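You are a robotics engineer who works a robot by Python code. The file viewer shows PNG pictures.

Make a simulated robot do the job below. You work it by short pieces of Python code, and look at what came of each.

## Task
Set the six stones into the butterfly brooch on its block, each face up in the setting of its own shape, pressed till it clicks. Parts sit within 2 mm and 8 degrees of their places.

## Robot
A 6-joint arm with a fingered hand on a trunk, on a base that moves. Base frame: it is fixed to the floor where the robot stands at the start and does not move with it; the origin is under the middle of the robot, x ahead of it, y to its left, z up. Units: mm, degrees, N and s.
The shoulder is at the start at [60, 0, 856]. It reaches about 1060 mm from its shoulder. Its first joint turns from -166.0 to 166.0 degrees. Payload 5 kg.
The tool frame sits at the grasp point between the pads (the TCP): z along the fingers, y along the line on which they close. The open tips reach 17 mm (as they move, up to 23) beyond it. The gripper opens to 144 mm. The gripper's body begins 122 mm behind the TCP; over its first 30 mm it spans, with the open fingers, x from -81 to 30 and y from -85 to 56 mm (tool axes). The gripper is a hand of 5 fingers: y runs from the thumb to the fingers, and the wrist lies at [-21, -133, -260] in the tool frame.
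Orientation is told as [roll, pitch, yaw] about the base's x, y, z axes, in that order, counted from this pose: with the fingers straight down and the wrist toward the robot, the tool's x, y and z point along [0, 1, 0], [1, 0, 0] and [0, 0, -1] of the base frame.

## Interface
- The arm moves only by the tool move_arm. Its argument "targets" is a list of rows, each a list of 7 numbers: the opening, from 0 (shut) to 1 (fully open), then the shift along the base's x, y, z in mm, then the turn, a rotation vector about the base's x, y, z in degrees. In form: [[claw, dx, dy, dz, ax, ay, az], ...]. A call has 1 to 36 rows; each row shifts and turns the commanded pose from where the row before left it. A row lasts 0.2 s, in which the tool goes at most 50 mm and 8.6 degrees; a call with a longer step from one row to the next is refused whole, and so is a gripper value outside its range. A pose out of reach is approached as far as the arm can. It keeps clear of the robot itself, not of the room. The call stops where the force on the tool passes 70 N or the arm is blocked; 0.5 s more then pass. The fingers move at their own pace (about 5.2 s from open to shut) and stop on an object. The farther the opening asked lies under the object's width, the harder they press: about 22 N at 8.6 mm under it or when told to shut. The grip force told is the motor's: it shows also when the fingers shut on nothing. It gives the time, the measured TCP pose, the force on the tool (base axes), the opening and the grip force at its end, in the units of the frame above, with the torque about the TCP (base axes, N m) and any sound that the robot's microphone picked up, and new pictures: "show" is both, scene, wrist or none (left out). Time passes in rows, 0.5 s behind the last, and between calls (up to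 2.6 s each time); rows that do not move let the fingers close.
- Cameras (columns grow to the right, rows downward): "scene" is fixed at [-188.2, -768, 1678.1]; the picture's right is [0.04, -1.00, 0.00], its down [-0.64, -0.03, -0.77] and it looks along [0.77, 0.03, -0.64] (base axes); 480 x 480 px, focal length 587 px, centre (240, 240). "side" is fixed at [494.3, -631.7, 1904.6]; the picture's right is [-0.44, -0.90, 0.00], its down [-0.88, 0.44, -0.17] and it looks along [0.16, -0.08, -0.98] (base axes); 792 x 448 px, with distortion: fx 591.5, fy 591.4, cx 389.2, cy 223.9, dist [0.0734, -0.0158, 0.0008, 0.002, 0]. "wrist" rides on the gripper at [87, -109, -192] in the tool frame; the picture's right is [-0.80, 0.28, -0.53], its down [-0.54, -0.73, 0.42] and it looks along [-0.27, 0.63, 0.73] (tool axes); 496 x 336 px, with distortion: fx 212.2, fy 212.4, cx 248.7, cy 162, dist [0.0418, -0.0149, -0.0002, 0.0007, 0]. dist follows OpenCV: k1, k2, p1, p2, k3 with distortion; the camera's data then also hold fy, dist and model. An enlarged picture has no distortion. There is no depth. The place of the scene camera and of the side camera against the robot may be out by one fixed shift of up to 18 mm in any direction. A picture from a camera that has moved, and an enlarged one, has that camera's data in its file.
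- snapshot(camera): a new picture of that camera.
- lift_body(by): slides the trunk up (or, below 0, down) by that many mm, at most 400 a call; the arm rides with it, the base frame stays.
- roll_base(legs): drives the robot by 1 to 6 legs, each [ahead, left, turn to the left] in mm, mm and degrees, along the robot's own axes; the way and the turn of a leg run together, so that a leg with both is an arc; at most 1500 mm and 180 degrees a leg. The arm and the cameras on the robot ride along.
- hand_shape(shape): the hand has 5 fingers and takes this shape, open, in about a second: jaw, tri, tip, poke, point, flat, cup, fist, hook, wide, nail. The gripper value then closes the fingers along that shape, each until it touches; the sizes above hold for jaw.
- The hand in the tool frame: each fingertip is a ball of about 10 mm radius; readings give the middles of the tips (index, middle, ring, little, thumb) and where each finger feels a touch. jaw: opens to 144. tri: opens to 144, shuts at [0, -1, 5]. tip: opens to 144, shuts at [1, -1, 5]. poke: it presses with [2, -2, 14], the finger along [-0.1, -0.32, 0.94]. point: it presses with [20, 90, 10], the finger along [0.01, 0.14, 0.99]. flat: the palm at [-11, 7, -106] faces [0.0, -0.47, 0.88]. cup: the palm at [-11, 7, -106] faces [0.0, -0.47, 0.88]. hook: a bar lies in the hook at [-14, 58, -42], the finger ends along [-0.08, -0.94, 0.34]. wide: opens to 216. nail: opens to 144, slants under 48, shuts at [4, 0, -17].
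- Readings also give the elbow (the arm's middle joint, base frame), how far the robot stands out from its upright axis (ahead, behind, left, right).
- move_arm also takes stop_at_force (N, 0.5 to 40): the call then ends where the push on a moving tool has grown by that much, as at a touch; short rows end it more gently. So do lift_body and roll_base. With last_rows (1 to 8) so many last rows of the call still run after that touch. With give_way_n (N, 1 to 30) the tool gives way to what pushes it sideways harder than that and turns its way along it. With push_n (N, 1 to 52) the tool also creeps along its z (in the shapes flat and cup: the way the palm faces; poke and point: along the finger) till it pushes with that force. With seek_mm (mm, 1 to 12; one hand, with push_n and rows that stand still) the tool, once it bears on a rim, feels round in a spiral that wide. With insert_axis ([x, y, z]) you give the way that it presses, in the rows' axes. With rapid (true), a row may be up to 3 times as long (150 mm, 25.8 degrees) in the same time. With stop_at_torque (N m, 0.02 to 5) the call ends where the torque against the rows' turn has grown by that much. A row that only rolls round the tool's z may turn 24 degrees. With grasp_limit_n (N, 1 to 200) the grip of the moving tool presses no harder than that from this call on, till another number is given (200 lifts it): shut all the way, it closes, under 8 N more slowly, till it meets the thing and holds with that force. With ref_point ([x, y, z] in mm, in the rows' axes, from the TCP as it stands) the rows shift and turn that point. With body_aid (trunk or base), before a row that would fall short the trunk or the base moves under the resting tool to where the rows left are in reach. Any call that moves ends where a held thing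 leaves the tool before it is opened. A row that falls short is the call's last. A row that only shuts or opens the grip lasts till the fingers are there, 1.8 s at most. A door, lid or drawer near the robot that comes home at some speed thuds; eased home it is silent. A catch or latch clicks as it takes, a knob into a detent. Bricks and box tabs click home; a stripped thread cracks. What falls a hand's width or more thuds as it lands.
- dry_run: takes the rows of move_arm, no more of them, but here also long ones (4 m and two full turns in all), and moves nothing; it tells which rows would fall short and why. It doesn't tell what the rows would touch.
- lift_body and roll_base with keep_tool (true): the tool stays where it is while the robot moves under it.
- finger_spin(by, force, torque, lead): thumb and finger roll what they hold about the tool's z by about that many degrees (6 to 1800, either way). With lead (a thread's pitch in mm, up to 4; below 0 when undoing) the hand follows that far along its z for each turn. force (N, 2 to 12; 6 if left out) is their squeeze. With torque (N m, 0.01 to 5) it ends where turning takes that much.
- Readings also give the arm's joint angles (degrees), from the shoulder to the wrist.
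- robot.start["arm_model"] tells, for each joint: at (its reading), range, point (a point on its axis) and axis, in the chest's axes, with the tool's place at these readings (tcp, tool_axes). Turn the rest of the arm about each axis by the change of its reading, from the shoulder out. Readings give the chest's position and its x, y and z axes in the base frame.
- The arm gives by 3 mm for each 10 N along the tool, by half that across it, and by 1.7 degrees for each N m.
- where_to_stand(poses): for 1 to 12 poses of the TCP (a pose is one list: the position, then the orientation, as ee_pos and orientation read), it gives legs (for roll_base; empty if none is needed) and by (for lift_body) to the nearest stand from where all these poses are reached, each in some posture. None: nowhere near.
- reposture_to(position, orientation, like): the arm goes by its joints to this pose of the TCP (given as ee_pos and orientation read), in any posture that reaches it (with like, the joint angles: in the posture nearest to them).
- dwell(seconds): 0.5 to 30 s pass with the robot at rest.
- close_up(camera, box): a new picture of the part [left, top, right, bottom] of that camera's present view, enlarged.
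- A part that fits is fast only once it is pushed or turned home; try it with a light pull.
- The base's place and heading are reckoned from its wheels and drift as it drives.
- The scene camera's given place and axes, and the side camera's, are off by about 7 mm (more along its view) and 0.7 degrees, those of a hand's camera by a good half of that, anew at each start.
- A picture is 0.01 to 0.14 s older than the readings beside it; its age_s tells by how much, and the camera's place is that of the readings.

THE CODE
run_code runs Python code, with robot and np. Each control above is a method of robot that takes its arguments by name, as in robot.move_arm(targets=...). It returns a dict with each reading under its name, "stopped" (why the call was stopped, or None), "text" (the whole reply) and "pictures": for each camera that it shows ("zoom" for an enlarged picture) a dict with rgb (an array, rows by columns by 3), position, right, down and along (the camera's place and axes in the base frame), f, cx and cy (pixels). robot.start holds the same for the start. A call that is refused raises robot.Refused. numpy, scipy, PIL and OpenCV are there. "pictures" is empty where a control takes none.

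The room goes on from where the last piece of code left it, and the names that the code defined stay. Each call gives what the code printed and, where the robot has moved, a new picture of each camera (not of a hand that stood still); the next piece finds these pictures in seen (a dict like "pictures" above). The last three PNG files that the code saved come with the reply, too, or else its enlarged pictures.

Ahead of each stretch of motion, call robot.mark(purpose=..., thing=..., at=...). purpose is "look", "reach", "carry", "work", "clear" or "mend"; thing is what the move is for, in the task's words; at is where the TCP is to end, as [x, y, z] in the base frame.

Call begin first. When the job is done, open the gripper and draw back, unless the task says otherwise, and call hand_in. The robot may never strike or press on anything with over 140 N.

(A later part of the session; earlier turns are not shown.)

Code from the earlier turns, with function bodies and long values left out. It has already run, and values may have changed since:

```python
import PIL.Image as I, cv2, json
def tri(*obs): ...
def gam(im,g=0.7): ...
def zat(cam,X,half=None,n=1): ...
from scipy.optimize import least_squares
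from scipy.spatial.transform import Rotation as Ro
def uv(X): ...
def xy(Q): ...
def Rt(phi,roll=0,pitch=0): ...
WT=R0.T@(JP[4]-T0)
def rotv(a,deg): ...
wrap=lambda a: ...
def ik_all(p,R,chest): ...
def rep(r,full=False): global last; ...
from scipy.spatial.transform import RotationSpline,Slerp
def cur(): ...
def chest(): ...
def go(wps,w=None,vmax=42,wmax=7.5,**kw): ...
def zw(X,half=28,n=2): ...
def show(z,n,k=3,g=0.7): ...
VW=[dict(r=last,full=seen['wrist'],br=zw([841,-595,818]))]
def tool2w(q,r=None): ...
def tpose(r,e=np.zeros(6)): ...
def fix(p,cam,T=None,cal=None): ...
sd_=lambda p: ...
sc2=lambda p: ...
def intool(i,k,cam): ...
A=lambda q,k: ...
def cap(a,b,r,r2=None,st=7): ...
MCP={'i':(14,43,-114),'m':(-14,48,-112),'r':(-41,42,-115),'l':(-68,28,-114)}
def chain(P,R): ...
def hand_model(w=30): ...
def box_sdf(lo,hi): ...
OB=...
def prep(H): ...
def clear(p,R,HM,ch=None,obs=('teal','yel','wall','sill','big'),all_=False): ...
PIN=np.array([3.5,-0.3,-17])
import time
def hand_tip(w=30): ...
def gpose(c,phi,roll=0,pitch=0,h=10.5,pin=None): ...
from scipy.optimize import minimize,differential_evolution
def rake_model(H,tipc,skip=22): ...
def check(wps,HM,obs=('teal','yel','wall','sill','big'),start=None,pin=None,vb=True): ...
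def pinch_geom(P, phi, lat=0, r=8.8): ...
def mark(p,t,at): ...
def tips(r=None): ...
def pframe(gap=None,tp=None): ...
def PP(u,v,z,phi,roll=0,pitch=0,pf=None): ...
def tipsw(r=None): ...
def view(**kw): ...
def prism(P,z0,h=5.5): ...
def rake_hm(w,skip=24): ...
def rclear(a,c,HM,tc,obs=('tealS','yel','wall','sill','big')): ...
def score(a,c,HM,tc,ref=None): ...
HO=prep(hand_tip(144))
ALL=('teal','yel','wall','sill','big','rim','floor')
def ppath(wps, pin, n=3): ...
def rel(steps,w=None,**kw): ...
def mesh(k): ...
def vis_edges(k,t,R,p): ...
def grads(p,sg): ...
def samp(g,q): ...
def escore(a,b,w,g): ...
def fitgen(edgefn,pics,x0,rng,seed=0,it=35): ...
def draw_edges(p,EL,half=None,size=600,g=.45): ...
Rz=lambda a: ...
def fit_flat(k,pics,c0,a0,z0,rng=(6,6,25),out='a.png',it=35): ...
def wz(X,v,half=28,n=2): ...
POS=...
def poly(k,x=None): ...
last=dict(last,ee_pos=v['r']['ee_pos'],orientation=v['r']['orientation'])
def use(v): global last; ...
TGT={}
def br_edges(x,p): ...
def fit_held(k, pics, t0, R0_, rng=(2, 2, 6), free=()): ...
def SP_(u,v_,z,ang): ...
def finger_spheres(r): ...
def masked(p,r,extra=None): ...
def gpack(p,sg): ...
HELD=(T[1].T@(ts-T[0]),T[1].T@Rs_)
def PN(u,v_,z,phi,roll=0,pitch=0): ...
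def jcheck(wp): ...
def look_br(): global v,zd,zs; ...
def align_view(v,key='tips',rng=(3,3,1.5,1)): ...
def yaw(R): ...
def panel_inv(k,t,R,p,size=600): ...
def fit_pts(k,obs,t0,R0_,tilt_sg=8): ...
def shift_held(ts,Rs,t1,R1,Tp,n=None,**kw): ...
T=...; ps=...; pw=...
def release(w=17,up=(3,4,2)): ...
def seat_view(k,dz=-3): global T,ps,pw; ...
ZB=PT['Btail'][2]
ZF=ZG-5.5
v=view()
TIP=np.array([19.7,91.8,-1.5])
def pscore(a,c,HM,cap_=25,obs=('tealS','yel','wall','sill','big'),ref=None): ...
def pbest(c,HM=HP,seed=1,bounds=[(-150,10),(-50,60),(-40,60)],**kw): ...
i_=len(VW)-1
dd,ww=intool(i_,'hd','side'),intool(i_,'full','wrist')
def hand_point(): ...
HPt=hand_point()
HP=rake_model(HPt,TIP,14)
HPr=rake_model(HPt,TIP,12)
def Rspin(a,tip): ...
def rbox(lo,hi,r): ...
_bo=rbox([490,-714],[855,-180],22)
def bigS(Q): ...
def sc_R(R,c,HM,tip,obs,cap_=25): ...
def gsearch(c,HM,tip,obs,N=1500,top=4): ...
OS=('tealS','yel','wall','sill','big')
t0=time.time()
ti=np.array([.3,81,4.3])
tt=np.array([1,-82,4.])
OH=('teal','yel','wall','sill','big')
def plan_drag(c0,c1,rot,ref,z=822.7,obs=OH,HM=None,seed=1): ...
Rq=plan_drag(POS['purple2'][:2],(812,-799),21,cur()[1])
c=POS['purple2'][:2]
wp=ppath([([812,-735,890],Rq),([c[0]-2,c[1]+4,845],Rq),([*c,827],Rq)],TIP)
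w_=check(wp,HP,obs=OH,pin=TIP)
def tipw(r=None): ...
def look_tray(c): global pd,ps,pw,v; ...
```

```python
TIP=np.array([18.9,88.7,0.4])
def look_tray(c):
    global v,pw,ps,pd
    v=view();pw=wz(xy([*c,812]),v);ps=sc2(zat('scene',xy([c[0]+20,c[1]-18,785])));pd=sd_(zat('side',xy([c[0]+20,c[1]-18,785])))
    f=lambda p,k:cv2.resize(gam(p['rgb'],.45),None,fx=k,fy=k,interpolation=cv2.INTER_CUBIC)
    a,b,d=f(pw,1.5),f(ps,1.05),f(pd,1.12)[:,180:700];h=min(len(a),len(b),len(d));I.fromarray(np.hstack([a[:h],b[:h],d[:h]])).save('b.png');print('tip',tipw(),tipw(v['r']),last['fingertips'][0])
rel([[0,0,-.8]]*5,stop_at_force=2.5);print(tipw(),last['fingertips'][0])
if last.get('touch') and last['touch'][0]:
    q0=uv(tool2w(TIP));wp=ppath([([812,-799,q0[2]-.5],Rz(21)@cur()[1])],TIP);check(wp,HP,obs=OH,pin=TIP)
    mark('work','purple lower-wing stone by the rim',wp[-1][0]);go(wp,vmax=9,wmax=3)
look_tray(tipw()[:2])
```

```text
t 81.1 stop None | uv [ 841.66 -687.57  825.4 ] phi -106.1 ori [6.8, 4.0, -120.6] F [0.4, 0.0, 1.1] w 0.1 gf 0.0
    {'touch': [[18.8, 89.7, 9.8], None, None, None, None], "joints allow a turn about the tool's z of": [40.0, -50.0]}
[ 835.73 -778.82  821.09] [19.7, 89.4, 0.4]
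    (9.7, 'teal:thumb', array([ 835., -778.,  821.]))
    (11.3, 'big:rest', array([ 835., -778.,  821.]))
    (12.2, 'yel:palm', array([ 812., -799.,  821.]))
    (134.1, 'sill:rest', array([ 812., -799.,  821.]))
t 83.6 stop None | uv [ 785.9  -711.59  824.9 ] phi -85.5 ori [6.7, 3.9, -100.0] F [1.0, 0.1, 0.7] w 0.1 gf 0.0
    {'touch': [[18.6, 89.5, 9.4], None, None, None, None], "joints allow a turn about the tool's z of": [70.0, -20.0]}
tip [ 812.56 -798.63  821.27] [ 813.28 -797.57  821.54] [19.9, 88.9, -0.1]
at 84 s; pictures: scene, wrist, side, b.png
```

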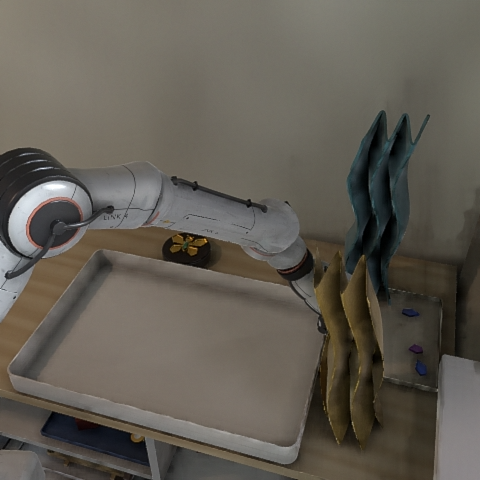

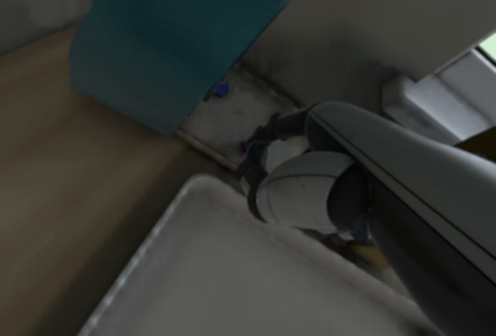

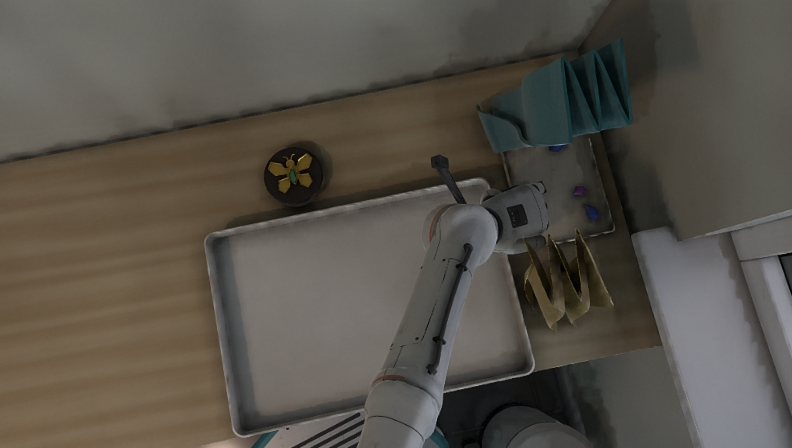

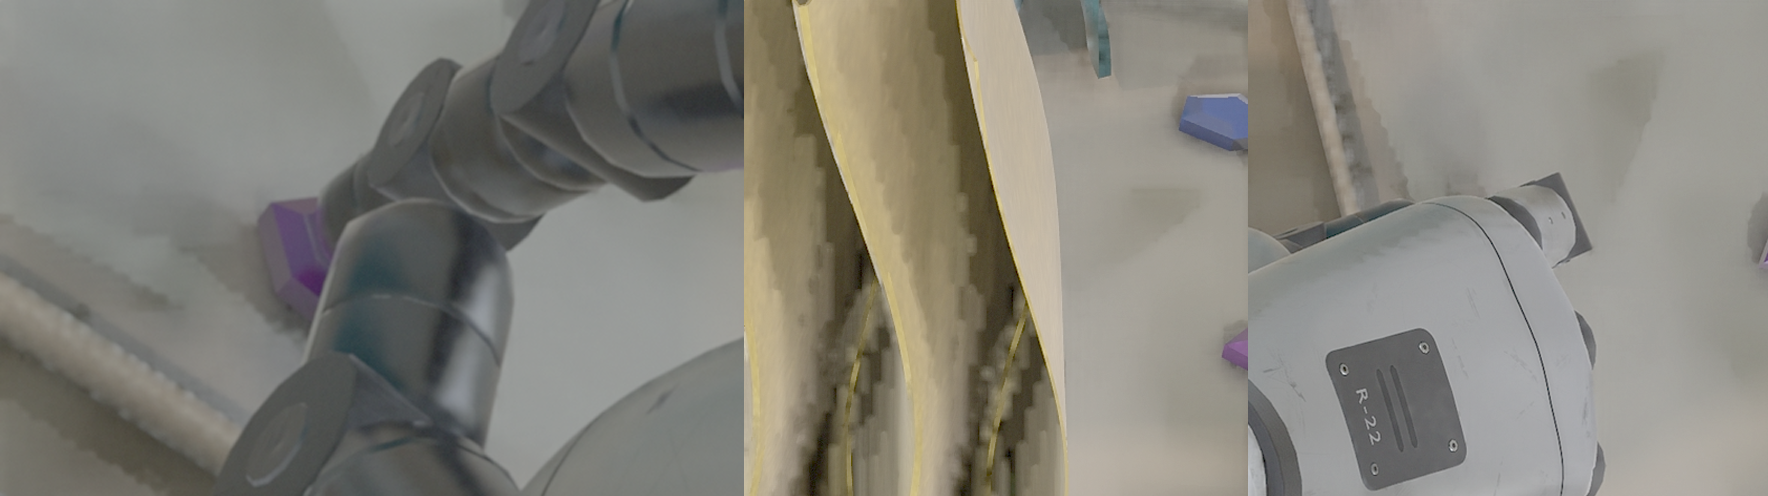

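```python
def finger_spheres(r):
    i,t=tips(r)
    if r['shape']=='point': H=HPt
    else:
        H=hand_model(max(0,i[1]-t[1]-20.8));H['thumb']=np.vstack([H['thumb'],cap(t,t+[-3,-30,-11],11.6,12)]);H['index']=np.vstack([H['index'],cap(i,i+[0,24,-14],10.6,11)])
    S=np.vstack([H[k] for k in('thumb','index','rest','palm')]);p,R=tpose(r);return np.c_[p+S[:,:3]@R.T,S[:,3]]
x=fit_flat('purple2',[masked(pw,v['r'])],tipw(v['r'])[:2],10,ZF,(4,4,30));POS['purple2']=x
```

```text
purple2 uv,angle [ 815.32 -796.5     9.61] score 0.21
at 84 s; pictures: a.png
```

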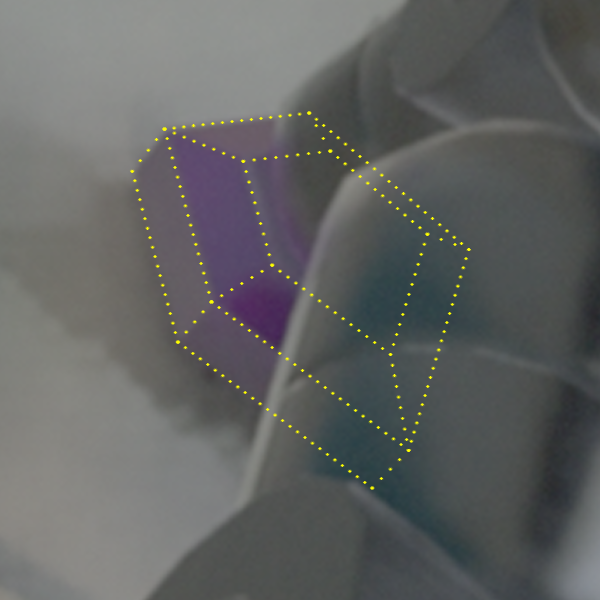

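```python
def rim_clear(p,R,w):
    S=np.vstack([cap((3.5,-10.5-w/2,-18),(-2,-41.5-w/2,-29),11,12,3),cap((4,10+w/2,-16),(3,35+w/2,-30),10,11,3)]);return (OB['rim'](uv(p+S[:,:3]@R.T))-S[:,3]).min()
def pick_opts(c,w=25,phis=range(-110,-19,5),thr=7):
    HM=prep(hand_model(w));out=[]
    for phi in phis:
        for ro in range(-40,11,5):
            p,R=gpose(xy([*c,ZF]),phi,ro,-1.5,h=11.3)
            if rim_clear(p,R,w)<.5: continue
            cl_=clear(p,R,HM,obs=('teal','yel','big'))
            if cl_[0]>=thr: out.append((phi,ro,cl_[0]))
    return out
t0=time.time();us=range(745,821,15)
print('      ',*['%-13d'%u for u in us])
for v_ in(-803,-810,-817,-826):
    row=[]
    for u in us:
        ok=pick_opts((u,v_));row.append('%4d..%4d/%-3d'%(min(o[0] for o in ok),max(o[0] for o in ok),max(o[1] for o in ok)) if ok else ' '*14)
    print(v_,*row)
for phi in(-96,-90,-85,-80): print(phi,pinch_geom(poly('purple2'),phi,0),pinch_geom(poly('purple2'),phi,-1.5)[2])
```

```text
745           760           775           790           805           820          
-803                 -55.. -25/-25  -55.. -20/-25  -55.. -20/-20                              
-810  -80.. -55/-20  -80.. -30/-15  -80.. -20/-15  -80.. -20/-10  -75.. -70/-10               
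-817  -85.. -55/-20  -85.. -30/-15  -85.. -25/-10  -80.. -20/-10  -85.. -75/-5                
-826  -80.. -55/-20  -75.. -30/-20  -70.. -25/-20  -65.. -65/-20                              
-96 (array([ 815.31, -796.6 ]), np.float64(14.100000000002563), [[-2.7, 1.0, 8.0, 6.0], [1.7, 4.0, 3.8, 12.2]]) [[-2.7, 1.0, 6.5, 7.5], [1.7, 4.0, 5.3, 10.7]]
-90 (array([ 815.32, -796.68]), np.float64(14.350000000002549), [[-8.7, 1.0, 9.8, 4.2], [-4.3, 4.0, 5.6, 10.4]]) [[-8.7, 1.0, 8.3, 5.7], [-4.3, 4.0, 7.1, 8.8]]
-85 (array([ 815.35, -796.75]), np.float64(14.800000000002523), [[-13.7, 1.0, 11.4, 2.6], [-9.3, 4.0, 7.1, 8.8]]) [[-13.7, 1.0, 9.9, 4.1], [-9.3, 4.0, 8.6, 7.3]]
-80 (array([ 815.38, -796.8 ]), np.float64(15.600000000002478), [[-18.7, 1.0, 13.1, 0.9], [-14.3, 4.0, 8.7, 7.2]]) [[-18.7, 1.0, 11.5, 2.5], [-14.3, 4.0, 10.3, 5.7]]
at 84 s; pictures: none, as the robot has not moved
```

```python
q0=uv(tool2w(TIP));best=max((sc_R(Rt(phi,ro,pi),[799,-816,q0[2]],HP,TIP,OH),phi,ro,pi) for phi in(-58,) for ro in range(-30,0,3) for pi in range(-8,12,3));print(best)
wp=ppath([([799,-816,q0[2]-.4],Rt(*best[1:]))],TIP);w_=check(wp,HP,obs=OH,pin=TIP)
if min(x[0] for x in w_.values())>6:
    mark('work','purple lower-wing stone by the rim',wp[-1][0]);go(wp,vmax=14,wmax=4.5);look_tray(tipw()[:2])
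    x=fit_flat('purple2',[masked(pw,v['r'])],tipw(v['r'])[:2],22,ZF,(6,6,30));POS['purple2']=x
```

```text
(25.0, -58, -24, 10)
    (12.4, 'yel:palm', array([ 809., -802.,  820.]))
    (15.4, 'big:rest', array([ 812., -798.,  821.]))
    (25.1, 'teal:palm', array([ 799., -816.,  820.]))
    (97.7, 'sill:rest', array([ 799., -816.,  820.]))
t 86.3 stop None | uv [ 739.43 -750.78  844.7 ] phi -57.6 ori [-23.8, 9.8, -72.1] F [1.4, -0.2, 2.6] w 136.4 gf 0.0
    {'touch': [[25.8, 96.9, 6.9], None, None, None, None], "joints allow a turn about the tool's z of": [70.0, -80.0]}
tip [ 801.96 -815.54  821.81] [ 800.54 -815.15  821.19] [19.6, 90.8, -0.4]
purple2 uv,angle [ 797.91 -812.78   28.27] score 0.33
at 86 s; pictures: scene, wrist, side, b.png, a.png
```

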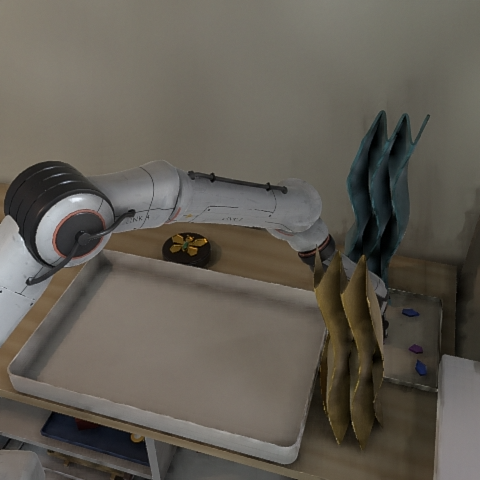

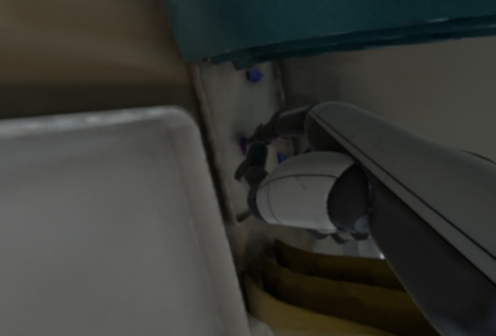

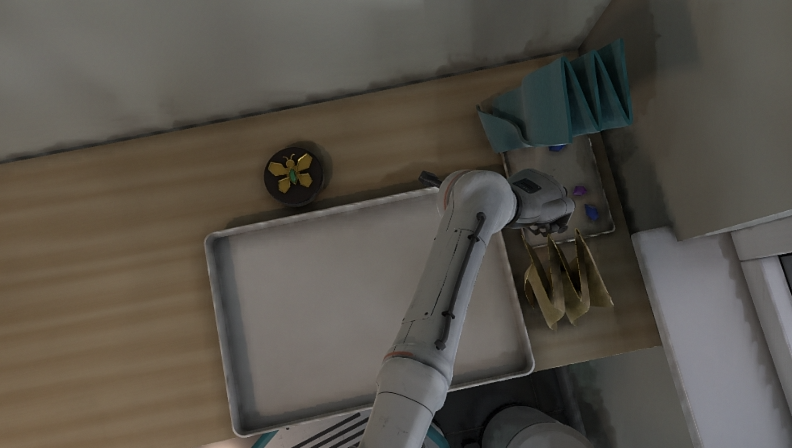

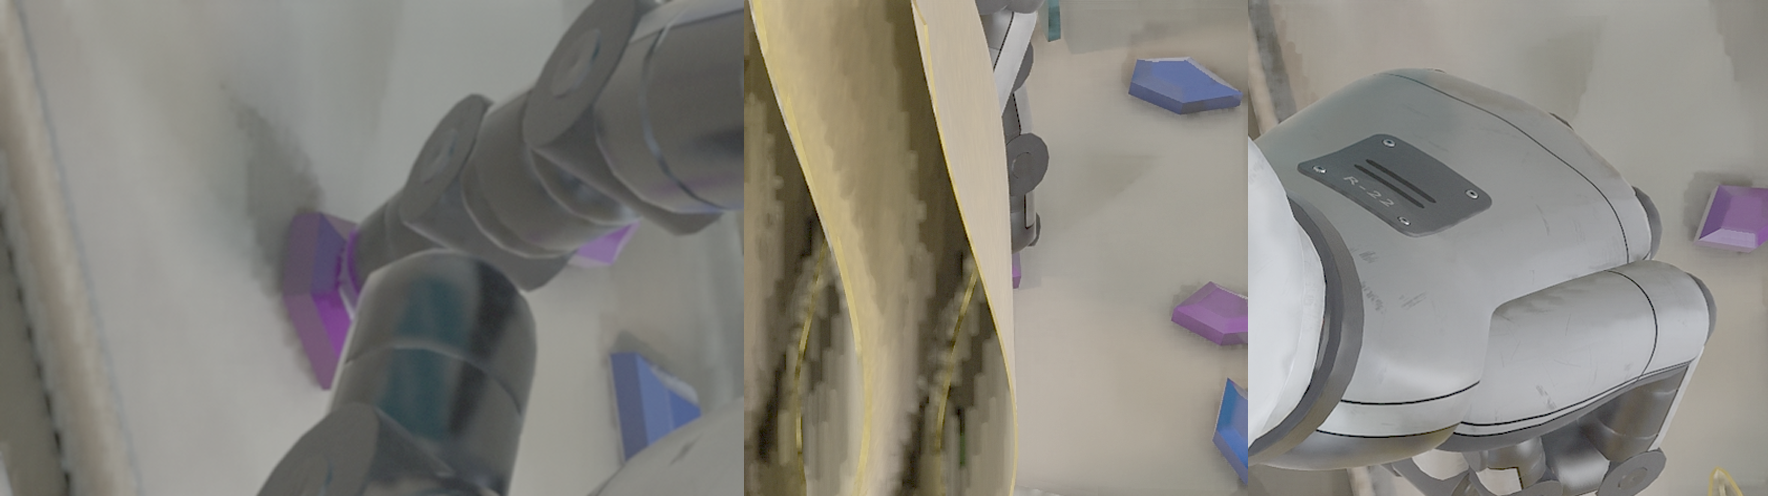

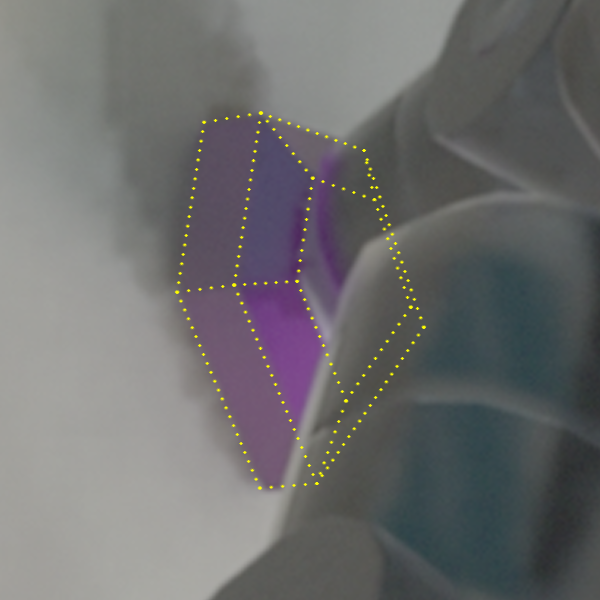

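```python
def plan_drag2(pts,rot,ref,x0,z=821.3,obs=OH,cap_=15,wroll=.12):
    pts=np.array(pts,float);L=np.r_[0,np.cumsum(np.linalg.norm(np.diff(pts,axis=0),axis=1))];L/=L[-1];ts_=np.linspace(0,1,6)
    C_=np.c_[np.interp(ts_,L,pts[:,0]),np.interp(ts_,L,pts[:,1]),np.full(6,z)]
    def f(a,vb=False):
        Ra,Rb=Rt(*a[:3]),Rt(*a[3:]);w=Ro.from_matrix(Rb@Ra.T).as_rotvec()
        cl_=[sc_R(Ro.from_rotvec(w*t).as_matrix()@Ra,c,HP,TIP,obs,cap_) for t,c in zip(ts_,C_)];w=np.degrees(w)
        if vb: print(a.round(),'clear',np.round(cl_),'rot',uv(w).round())
        return -min(cl_)-.1*np.mean(cl_)+.4*abs(w[2]-rot)+wroll*np.hypot(w[0],w[1])+0.02*np.degrees(Ro.from_matrix(Ra@ref.T).magnitude())
    x=np.array(x0,float)
    for st in(10,5): x=minimize(f,x,method='Nelder-Mead',options=dict(initial_simplex=np.vstack([x,x+np.eye(6)*st]),maxfev=350)).x
    f(x,True);Ra,Rb=Rt(*x[:3]),Rt(*x[3:]);w=uv(Ro.from_matrix(Rb@Ra.T).as_rotvec())
    return Ra,Rb,np.cross(w,[0,0,-9.4])[:2],pts,L
def drag_wps(plan,z):
    Ra,Rb,ro,pts,L=plan;sl=Slerp([0,1],Ro.from_matrix([Ra,Rb]));ts_=np.unique(np.r_[np.linspace(0,1,7),L].round(3))[1:]
    return [(xy([np.interp(t,L,pts[:,0])+ro[0]*(.5-t),np.interp(t,L,pts[:,1])+ro[1]*(.5-t),z])-sl(t).as_matrix()@TIP,sl(t).as_matrix()) for t in ts_]
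pl=plan_drag2([POS['purple1'][:2],(768,-850),(760,-816)],-58,cur()[1],[-58,-22,-2,-110,-5,0]);print(pl[2])
```

```text
[ -52.  -35.    6. -109.  -13.    4.] clear [15. 15. 15. 15. 15. 15.] rot [  1. -22. -58.]
[3.65 0.2 ]
at 86 s; pictures: none, as the robot has not moved
```

```python
def slide(k,plan,name,via=(),obs=OH,thr=6,a0=0):
    Ra,Rb,ro,pts,L=plan;c=pts[0]+ro/2;q0=uv(tool2w(TIP))
    wp=ppath([(q0+[0,0,7],cur()[1])]+list(via)+[([*(c*.9+q0[:2]*.1),831],Ra),([*c,825.5],Ra)],TIP);w_=check(wp,HP,obs=obs,pin=TIP)
    if min(x[0] for x in w_.values())<thr: print('not enough room');return
    mark('reach',name,wp[-1][0]);go(wp,vmax=22,wmax=6)
    use(view());e=c-tipw()[:2];h=tipw()[2]-821.5;print('off',e,'gap',h)
    rel([[e[0],e[1],-max(0,h-1.5)]]+[[0,0,-.7]]*5,stop_at_force=2)
    if not(last.get('touch') and last['touch'][0]): print('no touch',tipw());return
    z=uv(tool2w(TIP))[2]-.6;wp=drag_wps(plan,z)
    mark('work',name,wp[-1][0]);go(wp,vmax=13,wmax=4);look_tray(tipw()[:2])
    POS[k]=fit_flat(k,[masked(pw,v['r'])],tipw(v['r'])[:2],a0,ZF,(7,7,35),it=45)
use(v);slide('purple1',pl,'purple lower-wing stone',a0=-35)
```

```text
(16.5, 'yel:arm', array([ 798., -884.,  826.]))
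    (22.3, 'teal:palm', array([ 798., -861.,  830.]))
    (39.6, 'big:thumb', array([ 799., -814.,  821.]))
    (49.6, 'sill:rest', array([ 798., -884.,  826.]))
t 88.0 stop None | uv [ 732.9  -824.56  843.3 ] phi -52.8 ori [-34.5, 6.5, -67.3] F [-0.8, -0.5, -0.2] w 136.4 gf 0.2
    {"joints allow a turn about the tool's z of": [60.0, -60.0]}
off [1.2 1.7] gap 2.191279454482924
t 89.7 stop stopped in row 6: the force on the tool changed by as much as was asked; the commanded pose now lies on the row's line, as far along as the tool got | uv [ 733.7  -822.08  841.5 ] phi -52.7 ori [-34.5, 6.0, -67.2] F [-0.6, 0.0, 0.6] w 136.4 gf 0.1
    {'touch': [[24.0, 89.9, 7.0], None, None, None, None], "joints allow a turn about the tool's z of": [60.0, -60.0], 'stopped in row 6': "the force on the tool changed by as much as was asked; the commanded pose now lies on the row's line, as far along as the tool got"}
t 93.2 stop None | uv [ 770.16 -726.2   831.6 ] phi -108.8 ori [-13.4, 3.6, -123.3] F [-0.3, -0.7, 1.5] w 0.0 gf 0.1
    {'touch': [[23.0, 91.7, 9.3], None, None, None, None], "joints allow a turn about the tool's z of": [20.0, -130.0]}
tip [ 758.56 -814.53  821.83] [ 759.16 -814.33  821.75] [18.0, 87.8, 0.1]
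purple1 uv,angle [ 768.44 -817.93  -32.28] score 0.15
at 93 s; pictures: scene, wrist, side, b.png, a.png
```

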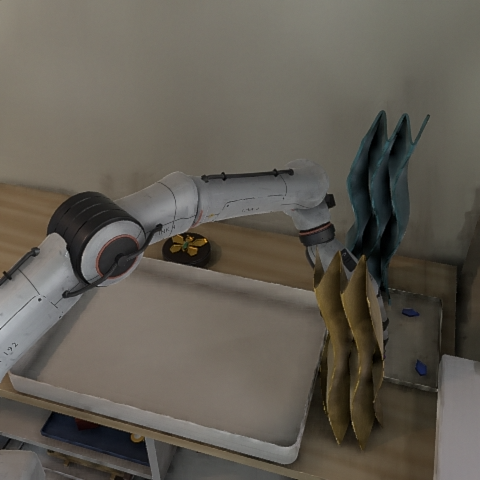

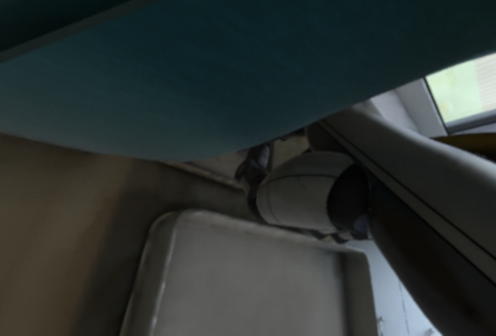

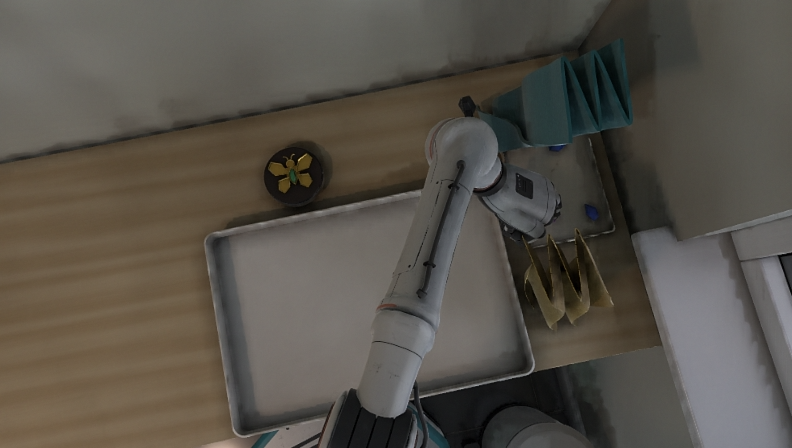

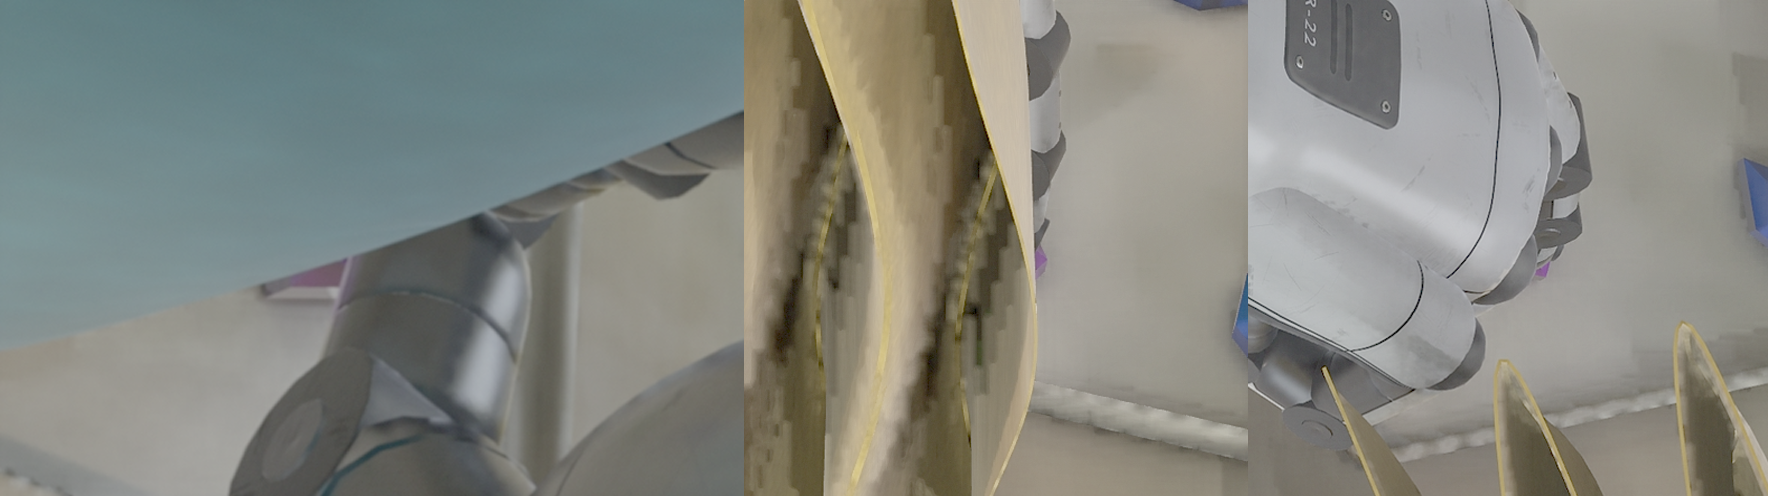

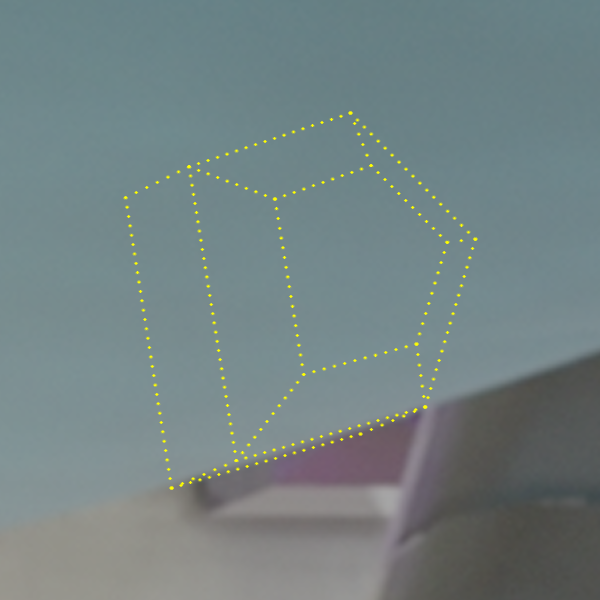

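```python
use(v);POS['purple1']=np.array([761,-815,-48.])
def to_nail(c,phi,ro,w,name,HMcur=None):
    res=[(clear(*gpose(xy([u,v_,805]),ph,r_,h=h),HO,obs=ALL)[0]-.05*abs(u-c[0]),u,v_,h,ph,r_) for u in(760,770,780,790) for v_ in(-825,-815) for h in (50,58) for ph in(phi-5,phi+5,phi+15) for r_ in(ro,ro-4,ro-8,ro-12)]
    b=max(res);print(b);_,u,v_,h,ph,r_=b
    wp=[(cur()[0]+[0,0,8],cur()[1]),gpose(xy([u,v_,805]),ph,r_,h=h)];w_=check(wp,HP,obs=OH,pin=TIP)
    if min(x[0] for x in w_.values())<6 or b[0]<6: print('no room');return
    mark('reach',name,gpose(xy([*c,805]),phi,ro,h=11)[0])
    go(wp,vmax=22,wmax=7);rep(robot.hand_shape(shape='nail'))
    wp=[gpose(xy([c[0]-4,c[1],805]),phi,ro-2,h=48)];w_=check(wp,HO,obs=ALL,pin=PIN)
    if min(x[0] for x in w_.values())<4: rel([[0,0,0]],w=w)
    else: go(wp,w=w,vmax=3,wmax=1.2)
    print(last['fingertips']);return True
print(pick_opts(POS['purple2'][:2],24,[-82,-78,-74]))
if to_nail(POS['purple2'][:2],-78,-12,25,'purple lower-wing stone by the rim'):
    v=view()
    for k,o in(('purple1','b.png'),('purple2','a.png')): POS[k]=fit_flat(k,[masked(wz(xy([*POS[k][:2],809]),v),v['r'])],POS[k][:2],POS[k][2],ZF,(7,7,25),out=o)
```

```text
[(-82, -10, 7.1), (-78, -10, 13.8), (-74, -15, 10.0), (-74, -10, 7.7)]
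(np.float64(12.404642877288723), 760, -815, 58, -63, -24)
    (8.4, 'teal:wrist', array([ 780., -851.,  839.]))
    (14.3, 'yel:arm', array([ 807., -891.,  841.]))
    (29.1, 'big:rest', array([ 760., -815.,  821.]))
    (50.0, 'sill:rest', array([ 807., -891.,  841.]))
t 96.2 stop None | uv [ 749.95 -821.39  849.3 ] phi -63.3 ori [-24.2, 0.4, -77.8] F [0.1, -0.1, 0.2] w 0.0 gf 0.1
    {"joints allow a turn about the tool's z of": [50.0, -80.0]}
t 97.1 stop None | uv [ 750.41 -821.17  849.2 ] phi -63.2 ori [-24.0, 0.2, -77.7] F [-0.6, 0.1, 0.5] w 137.1 gf 0.0
    (-5.2, 'teal:arm', array([ 794., -813.,  853.]))
    (4.9, 'big:thumb', array([ 794., -813.,  853.]))
    (14.0, 'yel:arm', array([ 759., -816.,  863.]))
    (16.2, 'floor:thumb', array([ 794., -813.,  853.]))
t 100.5 stop None | uv [ 750.7  -821.09  851.1 ] phi -63.2 ori [-24.0, 0.1, -77.7] F [-0.1, 0.1, -0.6] w 24.1 gf 0.1
    {'mean force': [0.11, -0.12, 0.07], "joints allow a turn about the tool's z of": [50.0, -80.0]}
[[4.4, 23.3, -14.9], [-11.7, -5.5, -67.2], [-34.6, -10.2, -79.4], [-51.5, -11.5, -87.7], [3.2, -24.4, -17.2]]
purple1 uv,angle [ 760.52 -817.74  -43.84] score 0.52
purple2 uv,angle [ 795.02 -811.94   29.71] score 0.57
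at 101 s; pictures: scene, wrist, side, b.png, a.png
```

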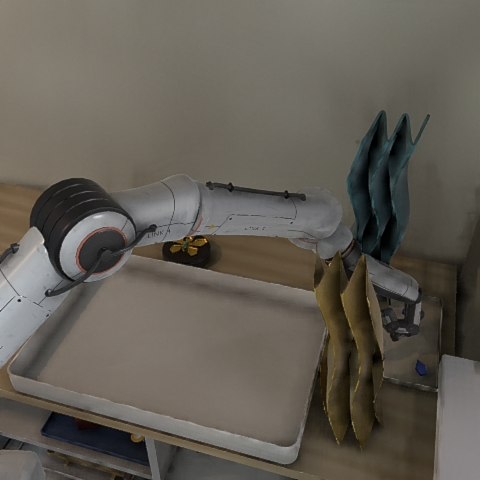

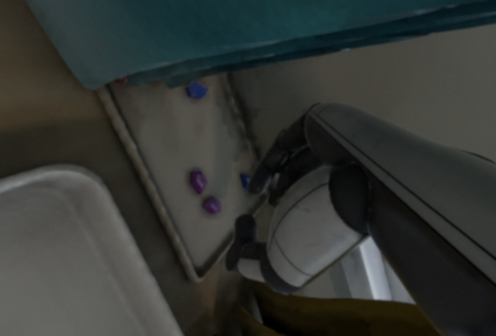

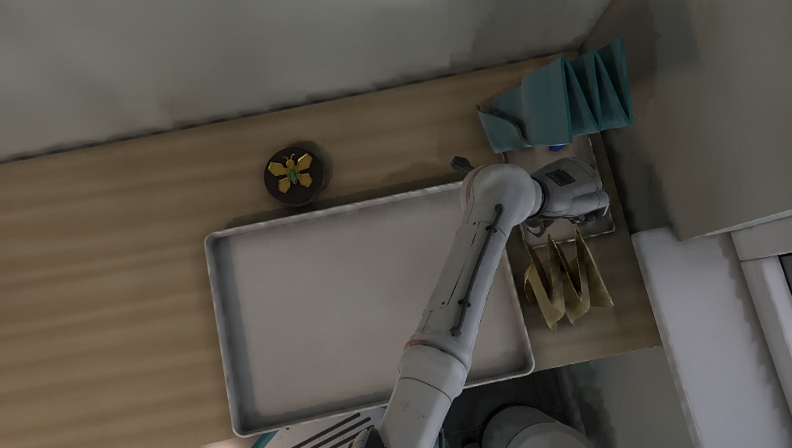

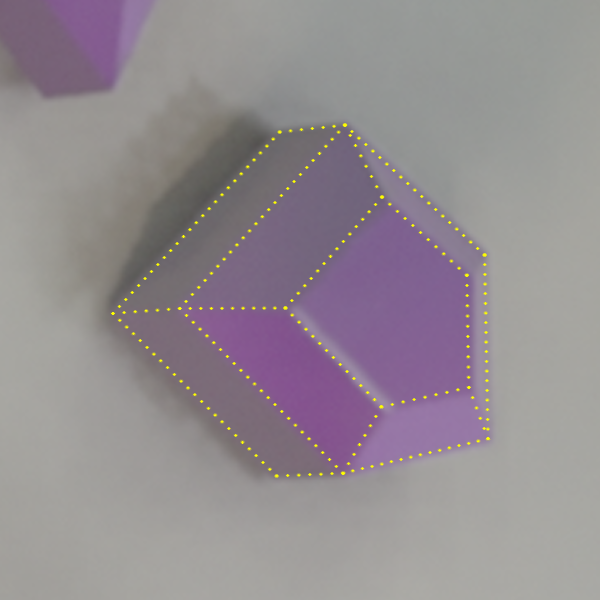

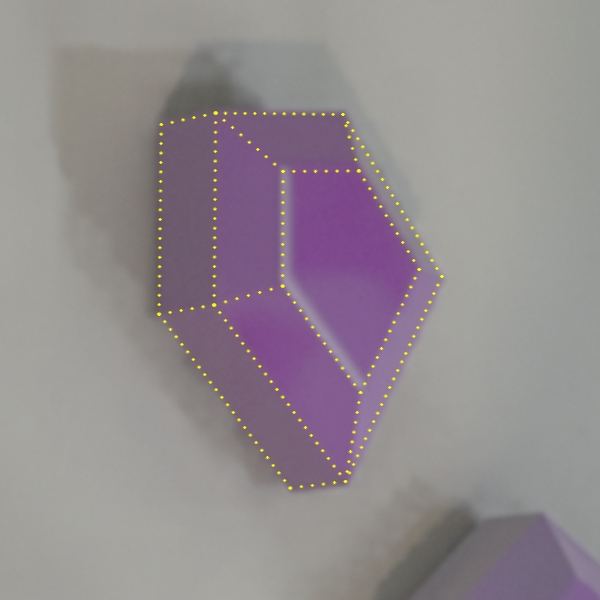

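```python
v['foot']=zw(xy([905,-775,812]),28,4);VR=v;show(v['foot'],'a.png',3,.4)
def pick_plan(k,phis,rolls,w,lat=0):
    out=[]
    for phi in phis:
        c,gap,ang=pinch_geom(poly(k),phi,lat)
        for ro in rolls:
            p,R=gpose(xy([*c,ZF]),phi,ro,-1,h=11.3);a=clear(p,R,prep(hand_model(w)),obs=OH);rc_=rim_clear(p,R,w)
            da=wrap(TGT[k][2]-POS[k][2]);p2,R2_=gpose(xy([*TGT[k][:2],ZB]),phi+da,ro,-1,h=11.3);b=clear(p2,R2_,prep(hand_model(w)),obs=OH);q=ik_all(p2,R2_,chest())
            print(phi,ro,a,'rim %.1f'%rc_,'| place phi %.0f'%wrap(phi+da),b,q[1].round() if q else None,ang)
pick_plan('purple1',[-63,-68],[-18,-21,-24],25)
```

```text
-63 -18 (-4.4, 'yel:arm') rim 5.3 | place phi -76 (37.2, 'big:thumb') [ 12.  58.  55. -70.  94.  57.] [[0.5, 3.0, 7.1, 7.2], [-3.7, 0.0, 13.0, 3.1]]
-63 -21 (6.0, 'yel:arm') rim 5.3 | place phi -76 (37.8, 'big:thumb') [ 12.  62.  50. -72. 100.  52.] [[0.5, 3.0, 7.1, 7.2], [-3.7, 0.0, 13.0, 3.1]]
-63 -24 (16.2, 'yel:arm') rim 5.2 | place phi -76 (31.9, 'wall:cam') [ 12.  65.  44. -75. 106.  46.] [[0.5, 3.0, 7.1, 7.2], [-3.7, 0.0, 13.0, 3.1]]
-68 -18 (1.9, 'yel:arm') rim 4.6 | place phi -81 (34.0, 'wall:cam') [ 12.  61.  50. -71. 101.  56.] [[5.5, 3.0, 5.5, 8.7], [1.3, 0.0, 11.5, 4.6]]
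-68 -21 (11.9, 'yel:arm') rim 4.6 | place phi -81 (26.1, 'wall:cam') [ 12.  65.  44. -74. 107.  50.] [[5.5, 3.0, 5.5, 8.7], [1.3, 0.0, 11.5, 4.6]]
-68 -24 (21.0, 'yel:arm') rim 4.5 | place phi -81 (18.6, 'wall:cam') [ 12.  69.  36. -78. 114.  43.] [[5.5, 3.0, 5.5, 8.7], [1.3, 0.0, 11.5, 4.6]]
at 101 s; pictures: a.png
```

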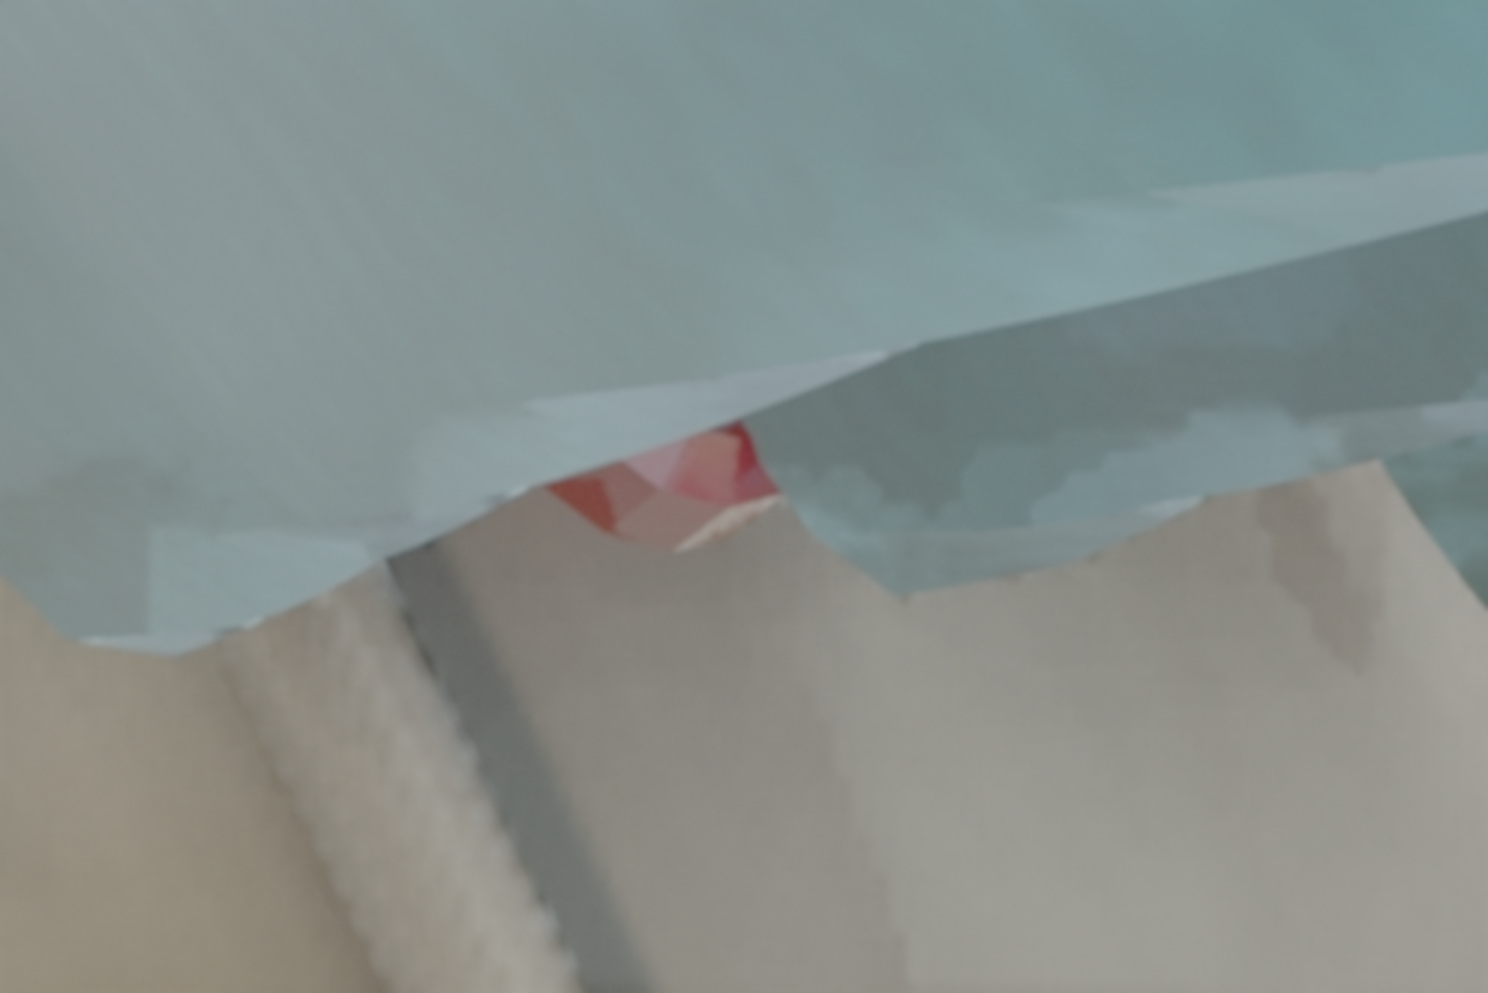

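```python
def level_pose(c,z,phi,ro,dz=-0.9):
    i,t=tips();m=(i+t)/2
    def f(a):
        d=uv(Rt(a[0],ro,a[1])@(i-t));return [d[2]-dz,wrap(np.degrees(np.arctan2(d[1],d[0]))-phi)]
    a=least_squares(f,[phi,0]).x;R=Rt(a[0],ro,a[1]);return xy([*c,z])-R@m,R
def pick(k,phi,ro,name,z0=None,lat=0,pre=(),lift=([0,0,4],[0,2,8]),obs=OH):
    global v,T,HELD,pw
    z0=z0 or ZF;c,gap,ang=pinch_geom(poly(k),phi,lat)
    wp=list(pre)+[level_pose(c,z0+24,phi,ro),level_pose(c,z0+15.5,phi,ro)];w_=check(wp,prep(hand_model(last['gripper_width'])),obs=obs,pin=PIN)
    if min(x[0] for x in w_.values())<5: print('no room');return
    mark('reach',name,wp[-1][0]);go(wp,vmax=16,wmax=5)
    v=view();x=fit_flat(k,[masked(fix(v['tips'],'wrist',tpose(v['r'])),v['r'])],POS[k][:2],POS[k][2],z0,(3.5,3.5,6),out='c.png')
    POS[k]=x;c,gap,ang=pinch_geom(poly(k),phi,lat);tw=tipsw(v['r']);d=c-(tw[0]+tw[1])[:2]/2;print('off',d,tw)
    if np.linalg.norm(d)>4: return
    rel([[d[0],d[1],-1.5]]+[[0,0,-1]]*6,stop_at_force=2);print(tipsw())
    rel([[0,0,0]],w=0,grasp_limit_n=4);print(last['fingertips'],'expected gap %.1f'%gap)
    zm=uv(tool2w(sum(tips())/2))[2]
    mark('carry',name,xy([*TGT[k][:2],830]));rel(list(lift))
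    v=view();T=tpose(v['r']);pw=masked(fix(v['tips'],'wrist',T),v['r']);mid=tool2w(sum(tips())/2,v['r']);show(v['tips'],'b.png',2,.45)
    (ts,Rs_),im1=fit_held(k,[pw],mid+xy([*(x[:2]-c),-11.6]),Rz(x[2]),(2.5,2.5,7))
    (ts2,Rs2),im2=fit_held(k,[pw],ts,Rs_,(1,1,3,7,7),'ab');HELD=(T[1].T@(ts-T[0]),T[1].T@Rs_)
    I.fromarray(np.hstack(im1+im2)).save('a.png');return True
use(v);pick('purple1',-66,-22,'purple lower-wing stone',lat=.3)
```

```text
(11.3, 'yel:arm', array([ 761., -818.,  843.]))
    (20.0, 'teal:palm', array([ 760., -816.,  865.]))
    (32.7, 'big:thumb', array([ 761., -818.,  821.]))
    (48.2, 'sill:rest', array([ 761., -818.,  833.]))
t 101.9 stop None | uv [ 752.07 -823.22  806.2 ] phi -66.0 ori [-22.2, -1.8, -80.5] F [-0.6, -0.2, -0.4] w 24.1 gf 0.0
    {"joints allow a turn about the tool's z of": [50.0, -80.0]}
purple1 uv,angle [ 760.58 -816.6   -43.85] score 0.40
off [0.67 0.89] [array([ 770.08, -839.24,  819.15]), array([ 750.4 , -795.72,  820.29])]
t 103.5 stop stopped in row 5: the force on the tool changed by as much as was asked; the commanded pose now lies on the row's line, as far along as the tool got | uv [ 752.61 -821.32  802.2 ] phi -65.8 ori [-22.0, -1.7, -80.3] F [0.0, 0.2, 0.4] w 24.5 gf 0.1
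    {'touch': [[9.6, 17.1, -4.7], None, None, None, [11.0, -16.3, -7.0]], "joints allow a turn about the tool's z of": [50.0, -80.0], 'stopped in row 5': "the force on the tool changed by as much as was asked; the commanded pose now lies on the row's line, as far along as the tool got"}
[array([ 770.83, -838.27,  815.05]), array([ 751.  , -795.68,  816.93])]
t 105.0 stop None | uv [ 752.54 -821.44  802.3 ] phi -65.9 ori [-22.0, -1.8, -80.4] F [-0.8, -0.8, 1.2] w 11.1 gf 4.2
    {'mean force': [-0.37, -0.12, 1.08], 'touch': [[4.0, 8.0, -8.3], None, None, None, [4.4, -9.8, -8.5]], "joints allow a turn about the tool's z of": [50.0, -80.0]}
[[4.1, 15.0, -16.4], [-11.6, -5.9, -74.3], [-34.8, -9.6, -84.5], [-51.3, -10.0, -93.8], [3.4, -18.4, -18.3]] expected gap 13.9
t 105.9 stop None | uv [ 753.19 -819.93  814.7 ] phi -65.8 ori [-22.0, -1.8, -80.3] F [-0.3, -0.6, -0.7] w 10.5 gf 3.2
    {'touch': [[2.6, 8.7, -8.5], None, None, None, [4.6, -9.4, -8.3]], "joints allow a turn about the tool's z of": [50.0, -80.0]}
held purple1 [ 1.14  0.87 -0.75] score 0.34
held purple1 [-0.03  0.06 -0.21  0.59  0.3 ] score 0.34
at 106 s; pictures: scene, wrist, side, c.png, b.png, a.png
```

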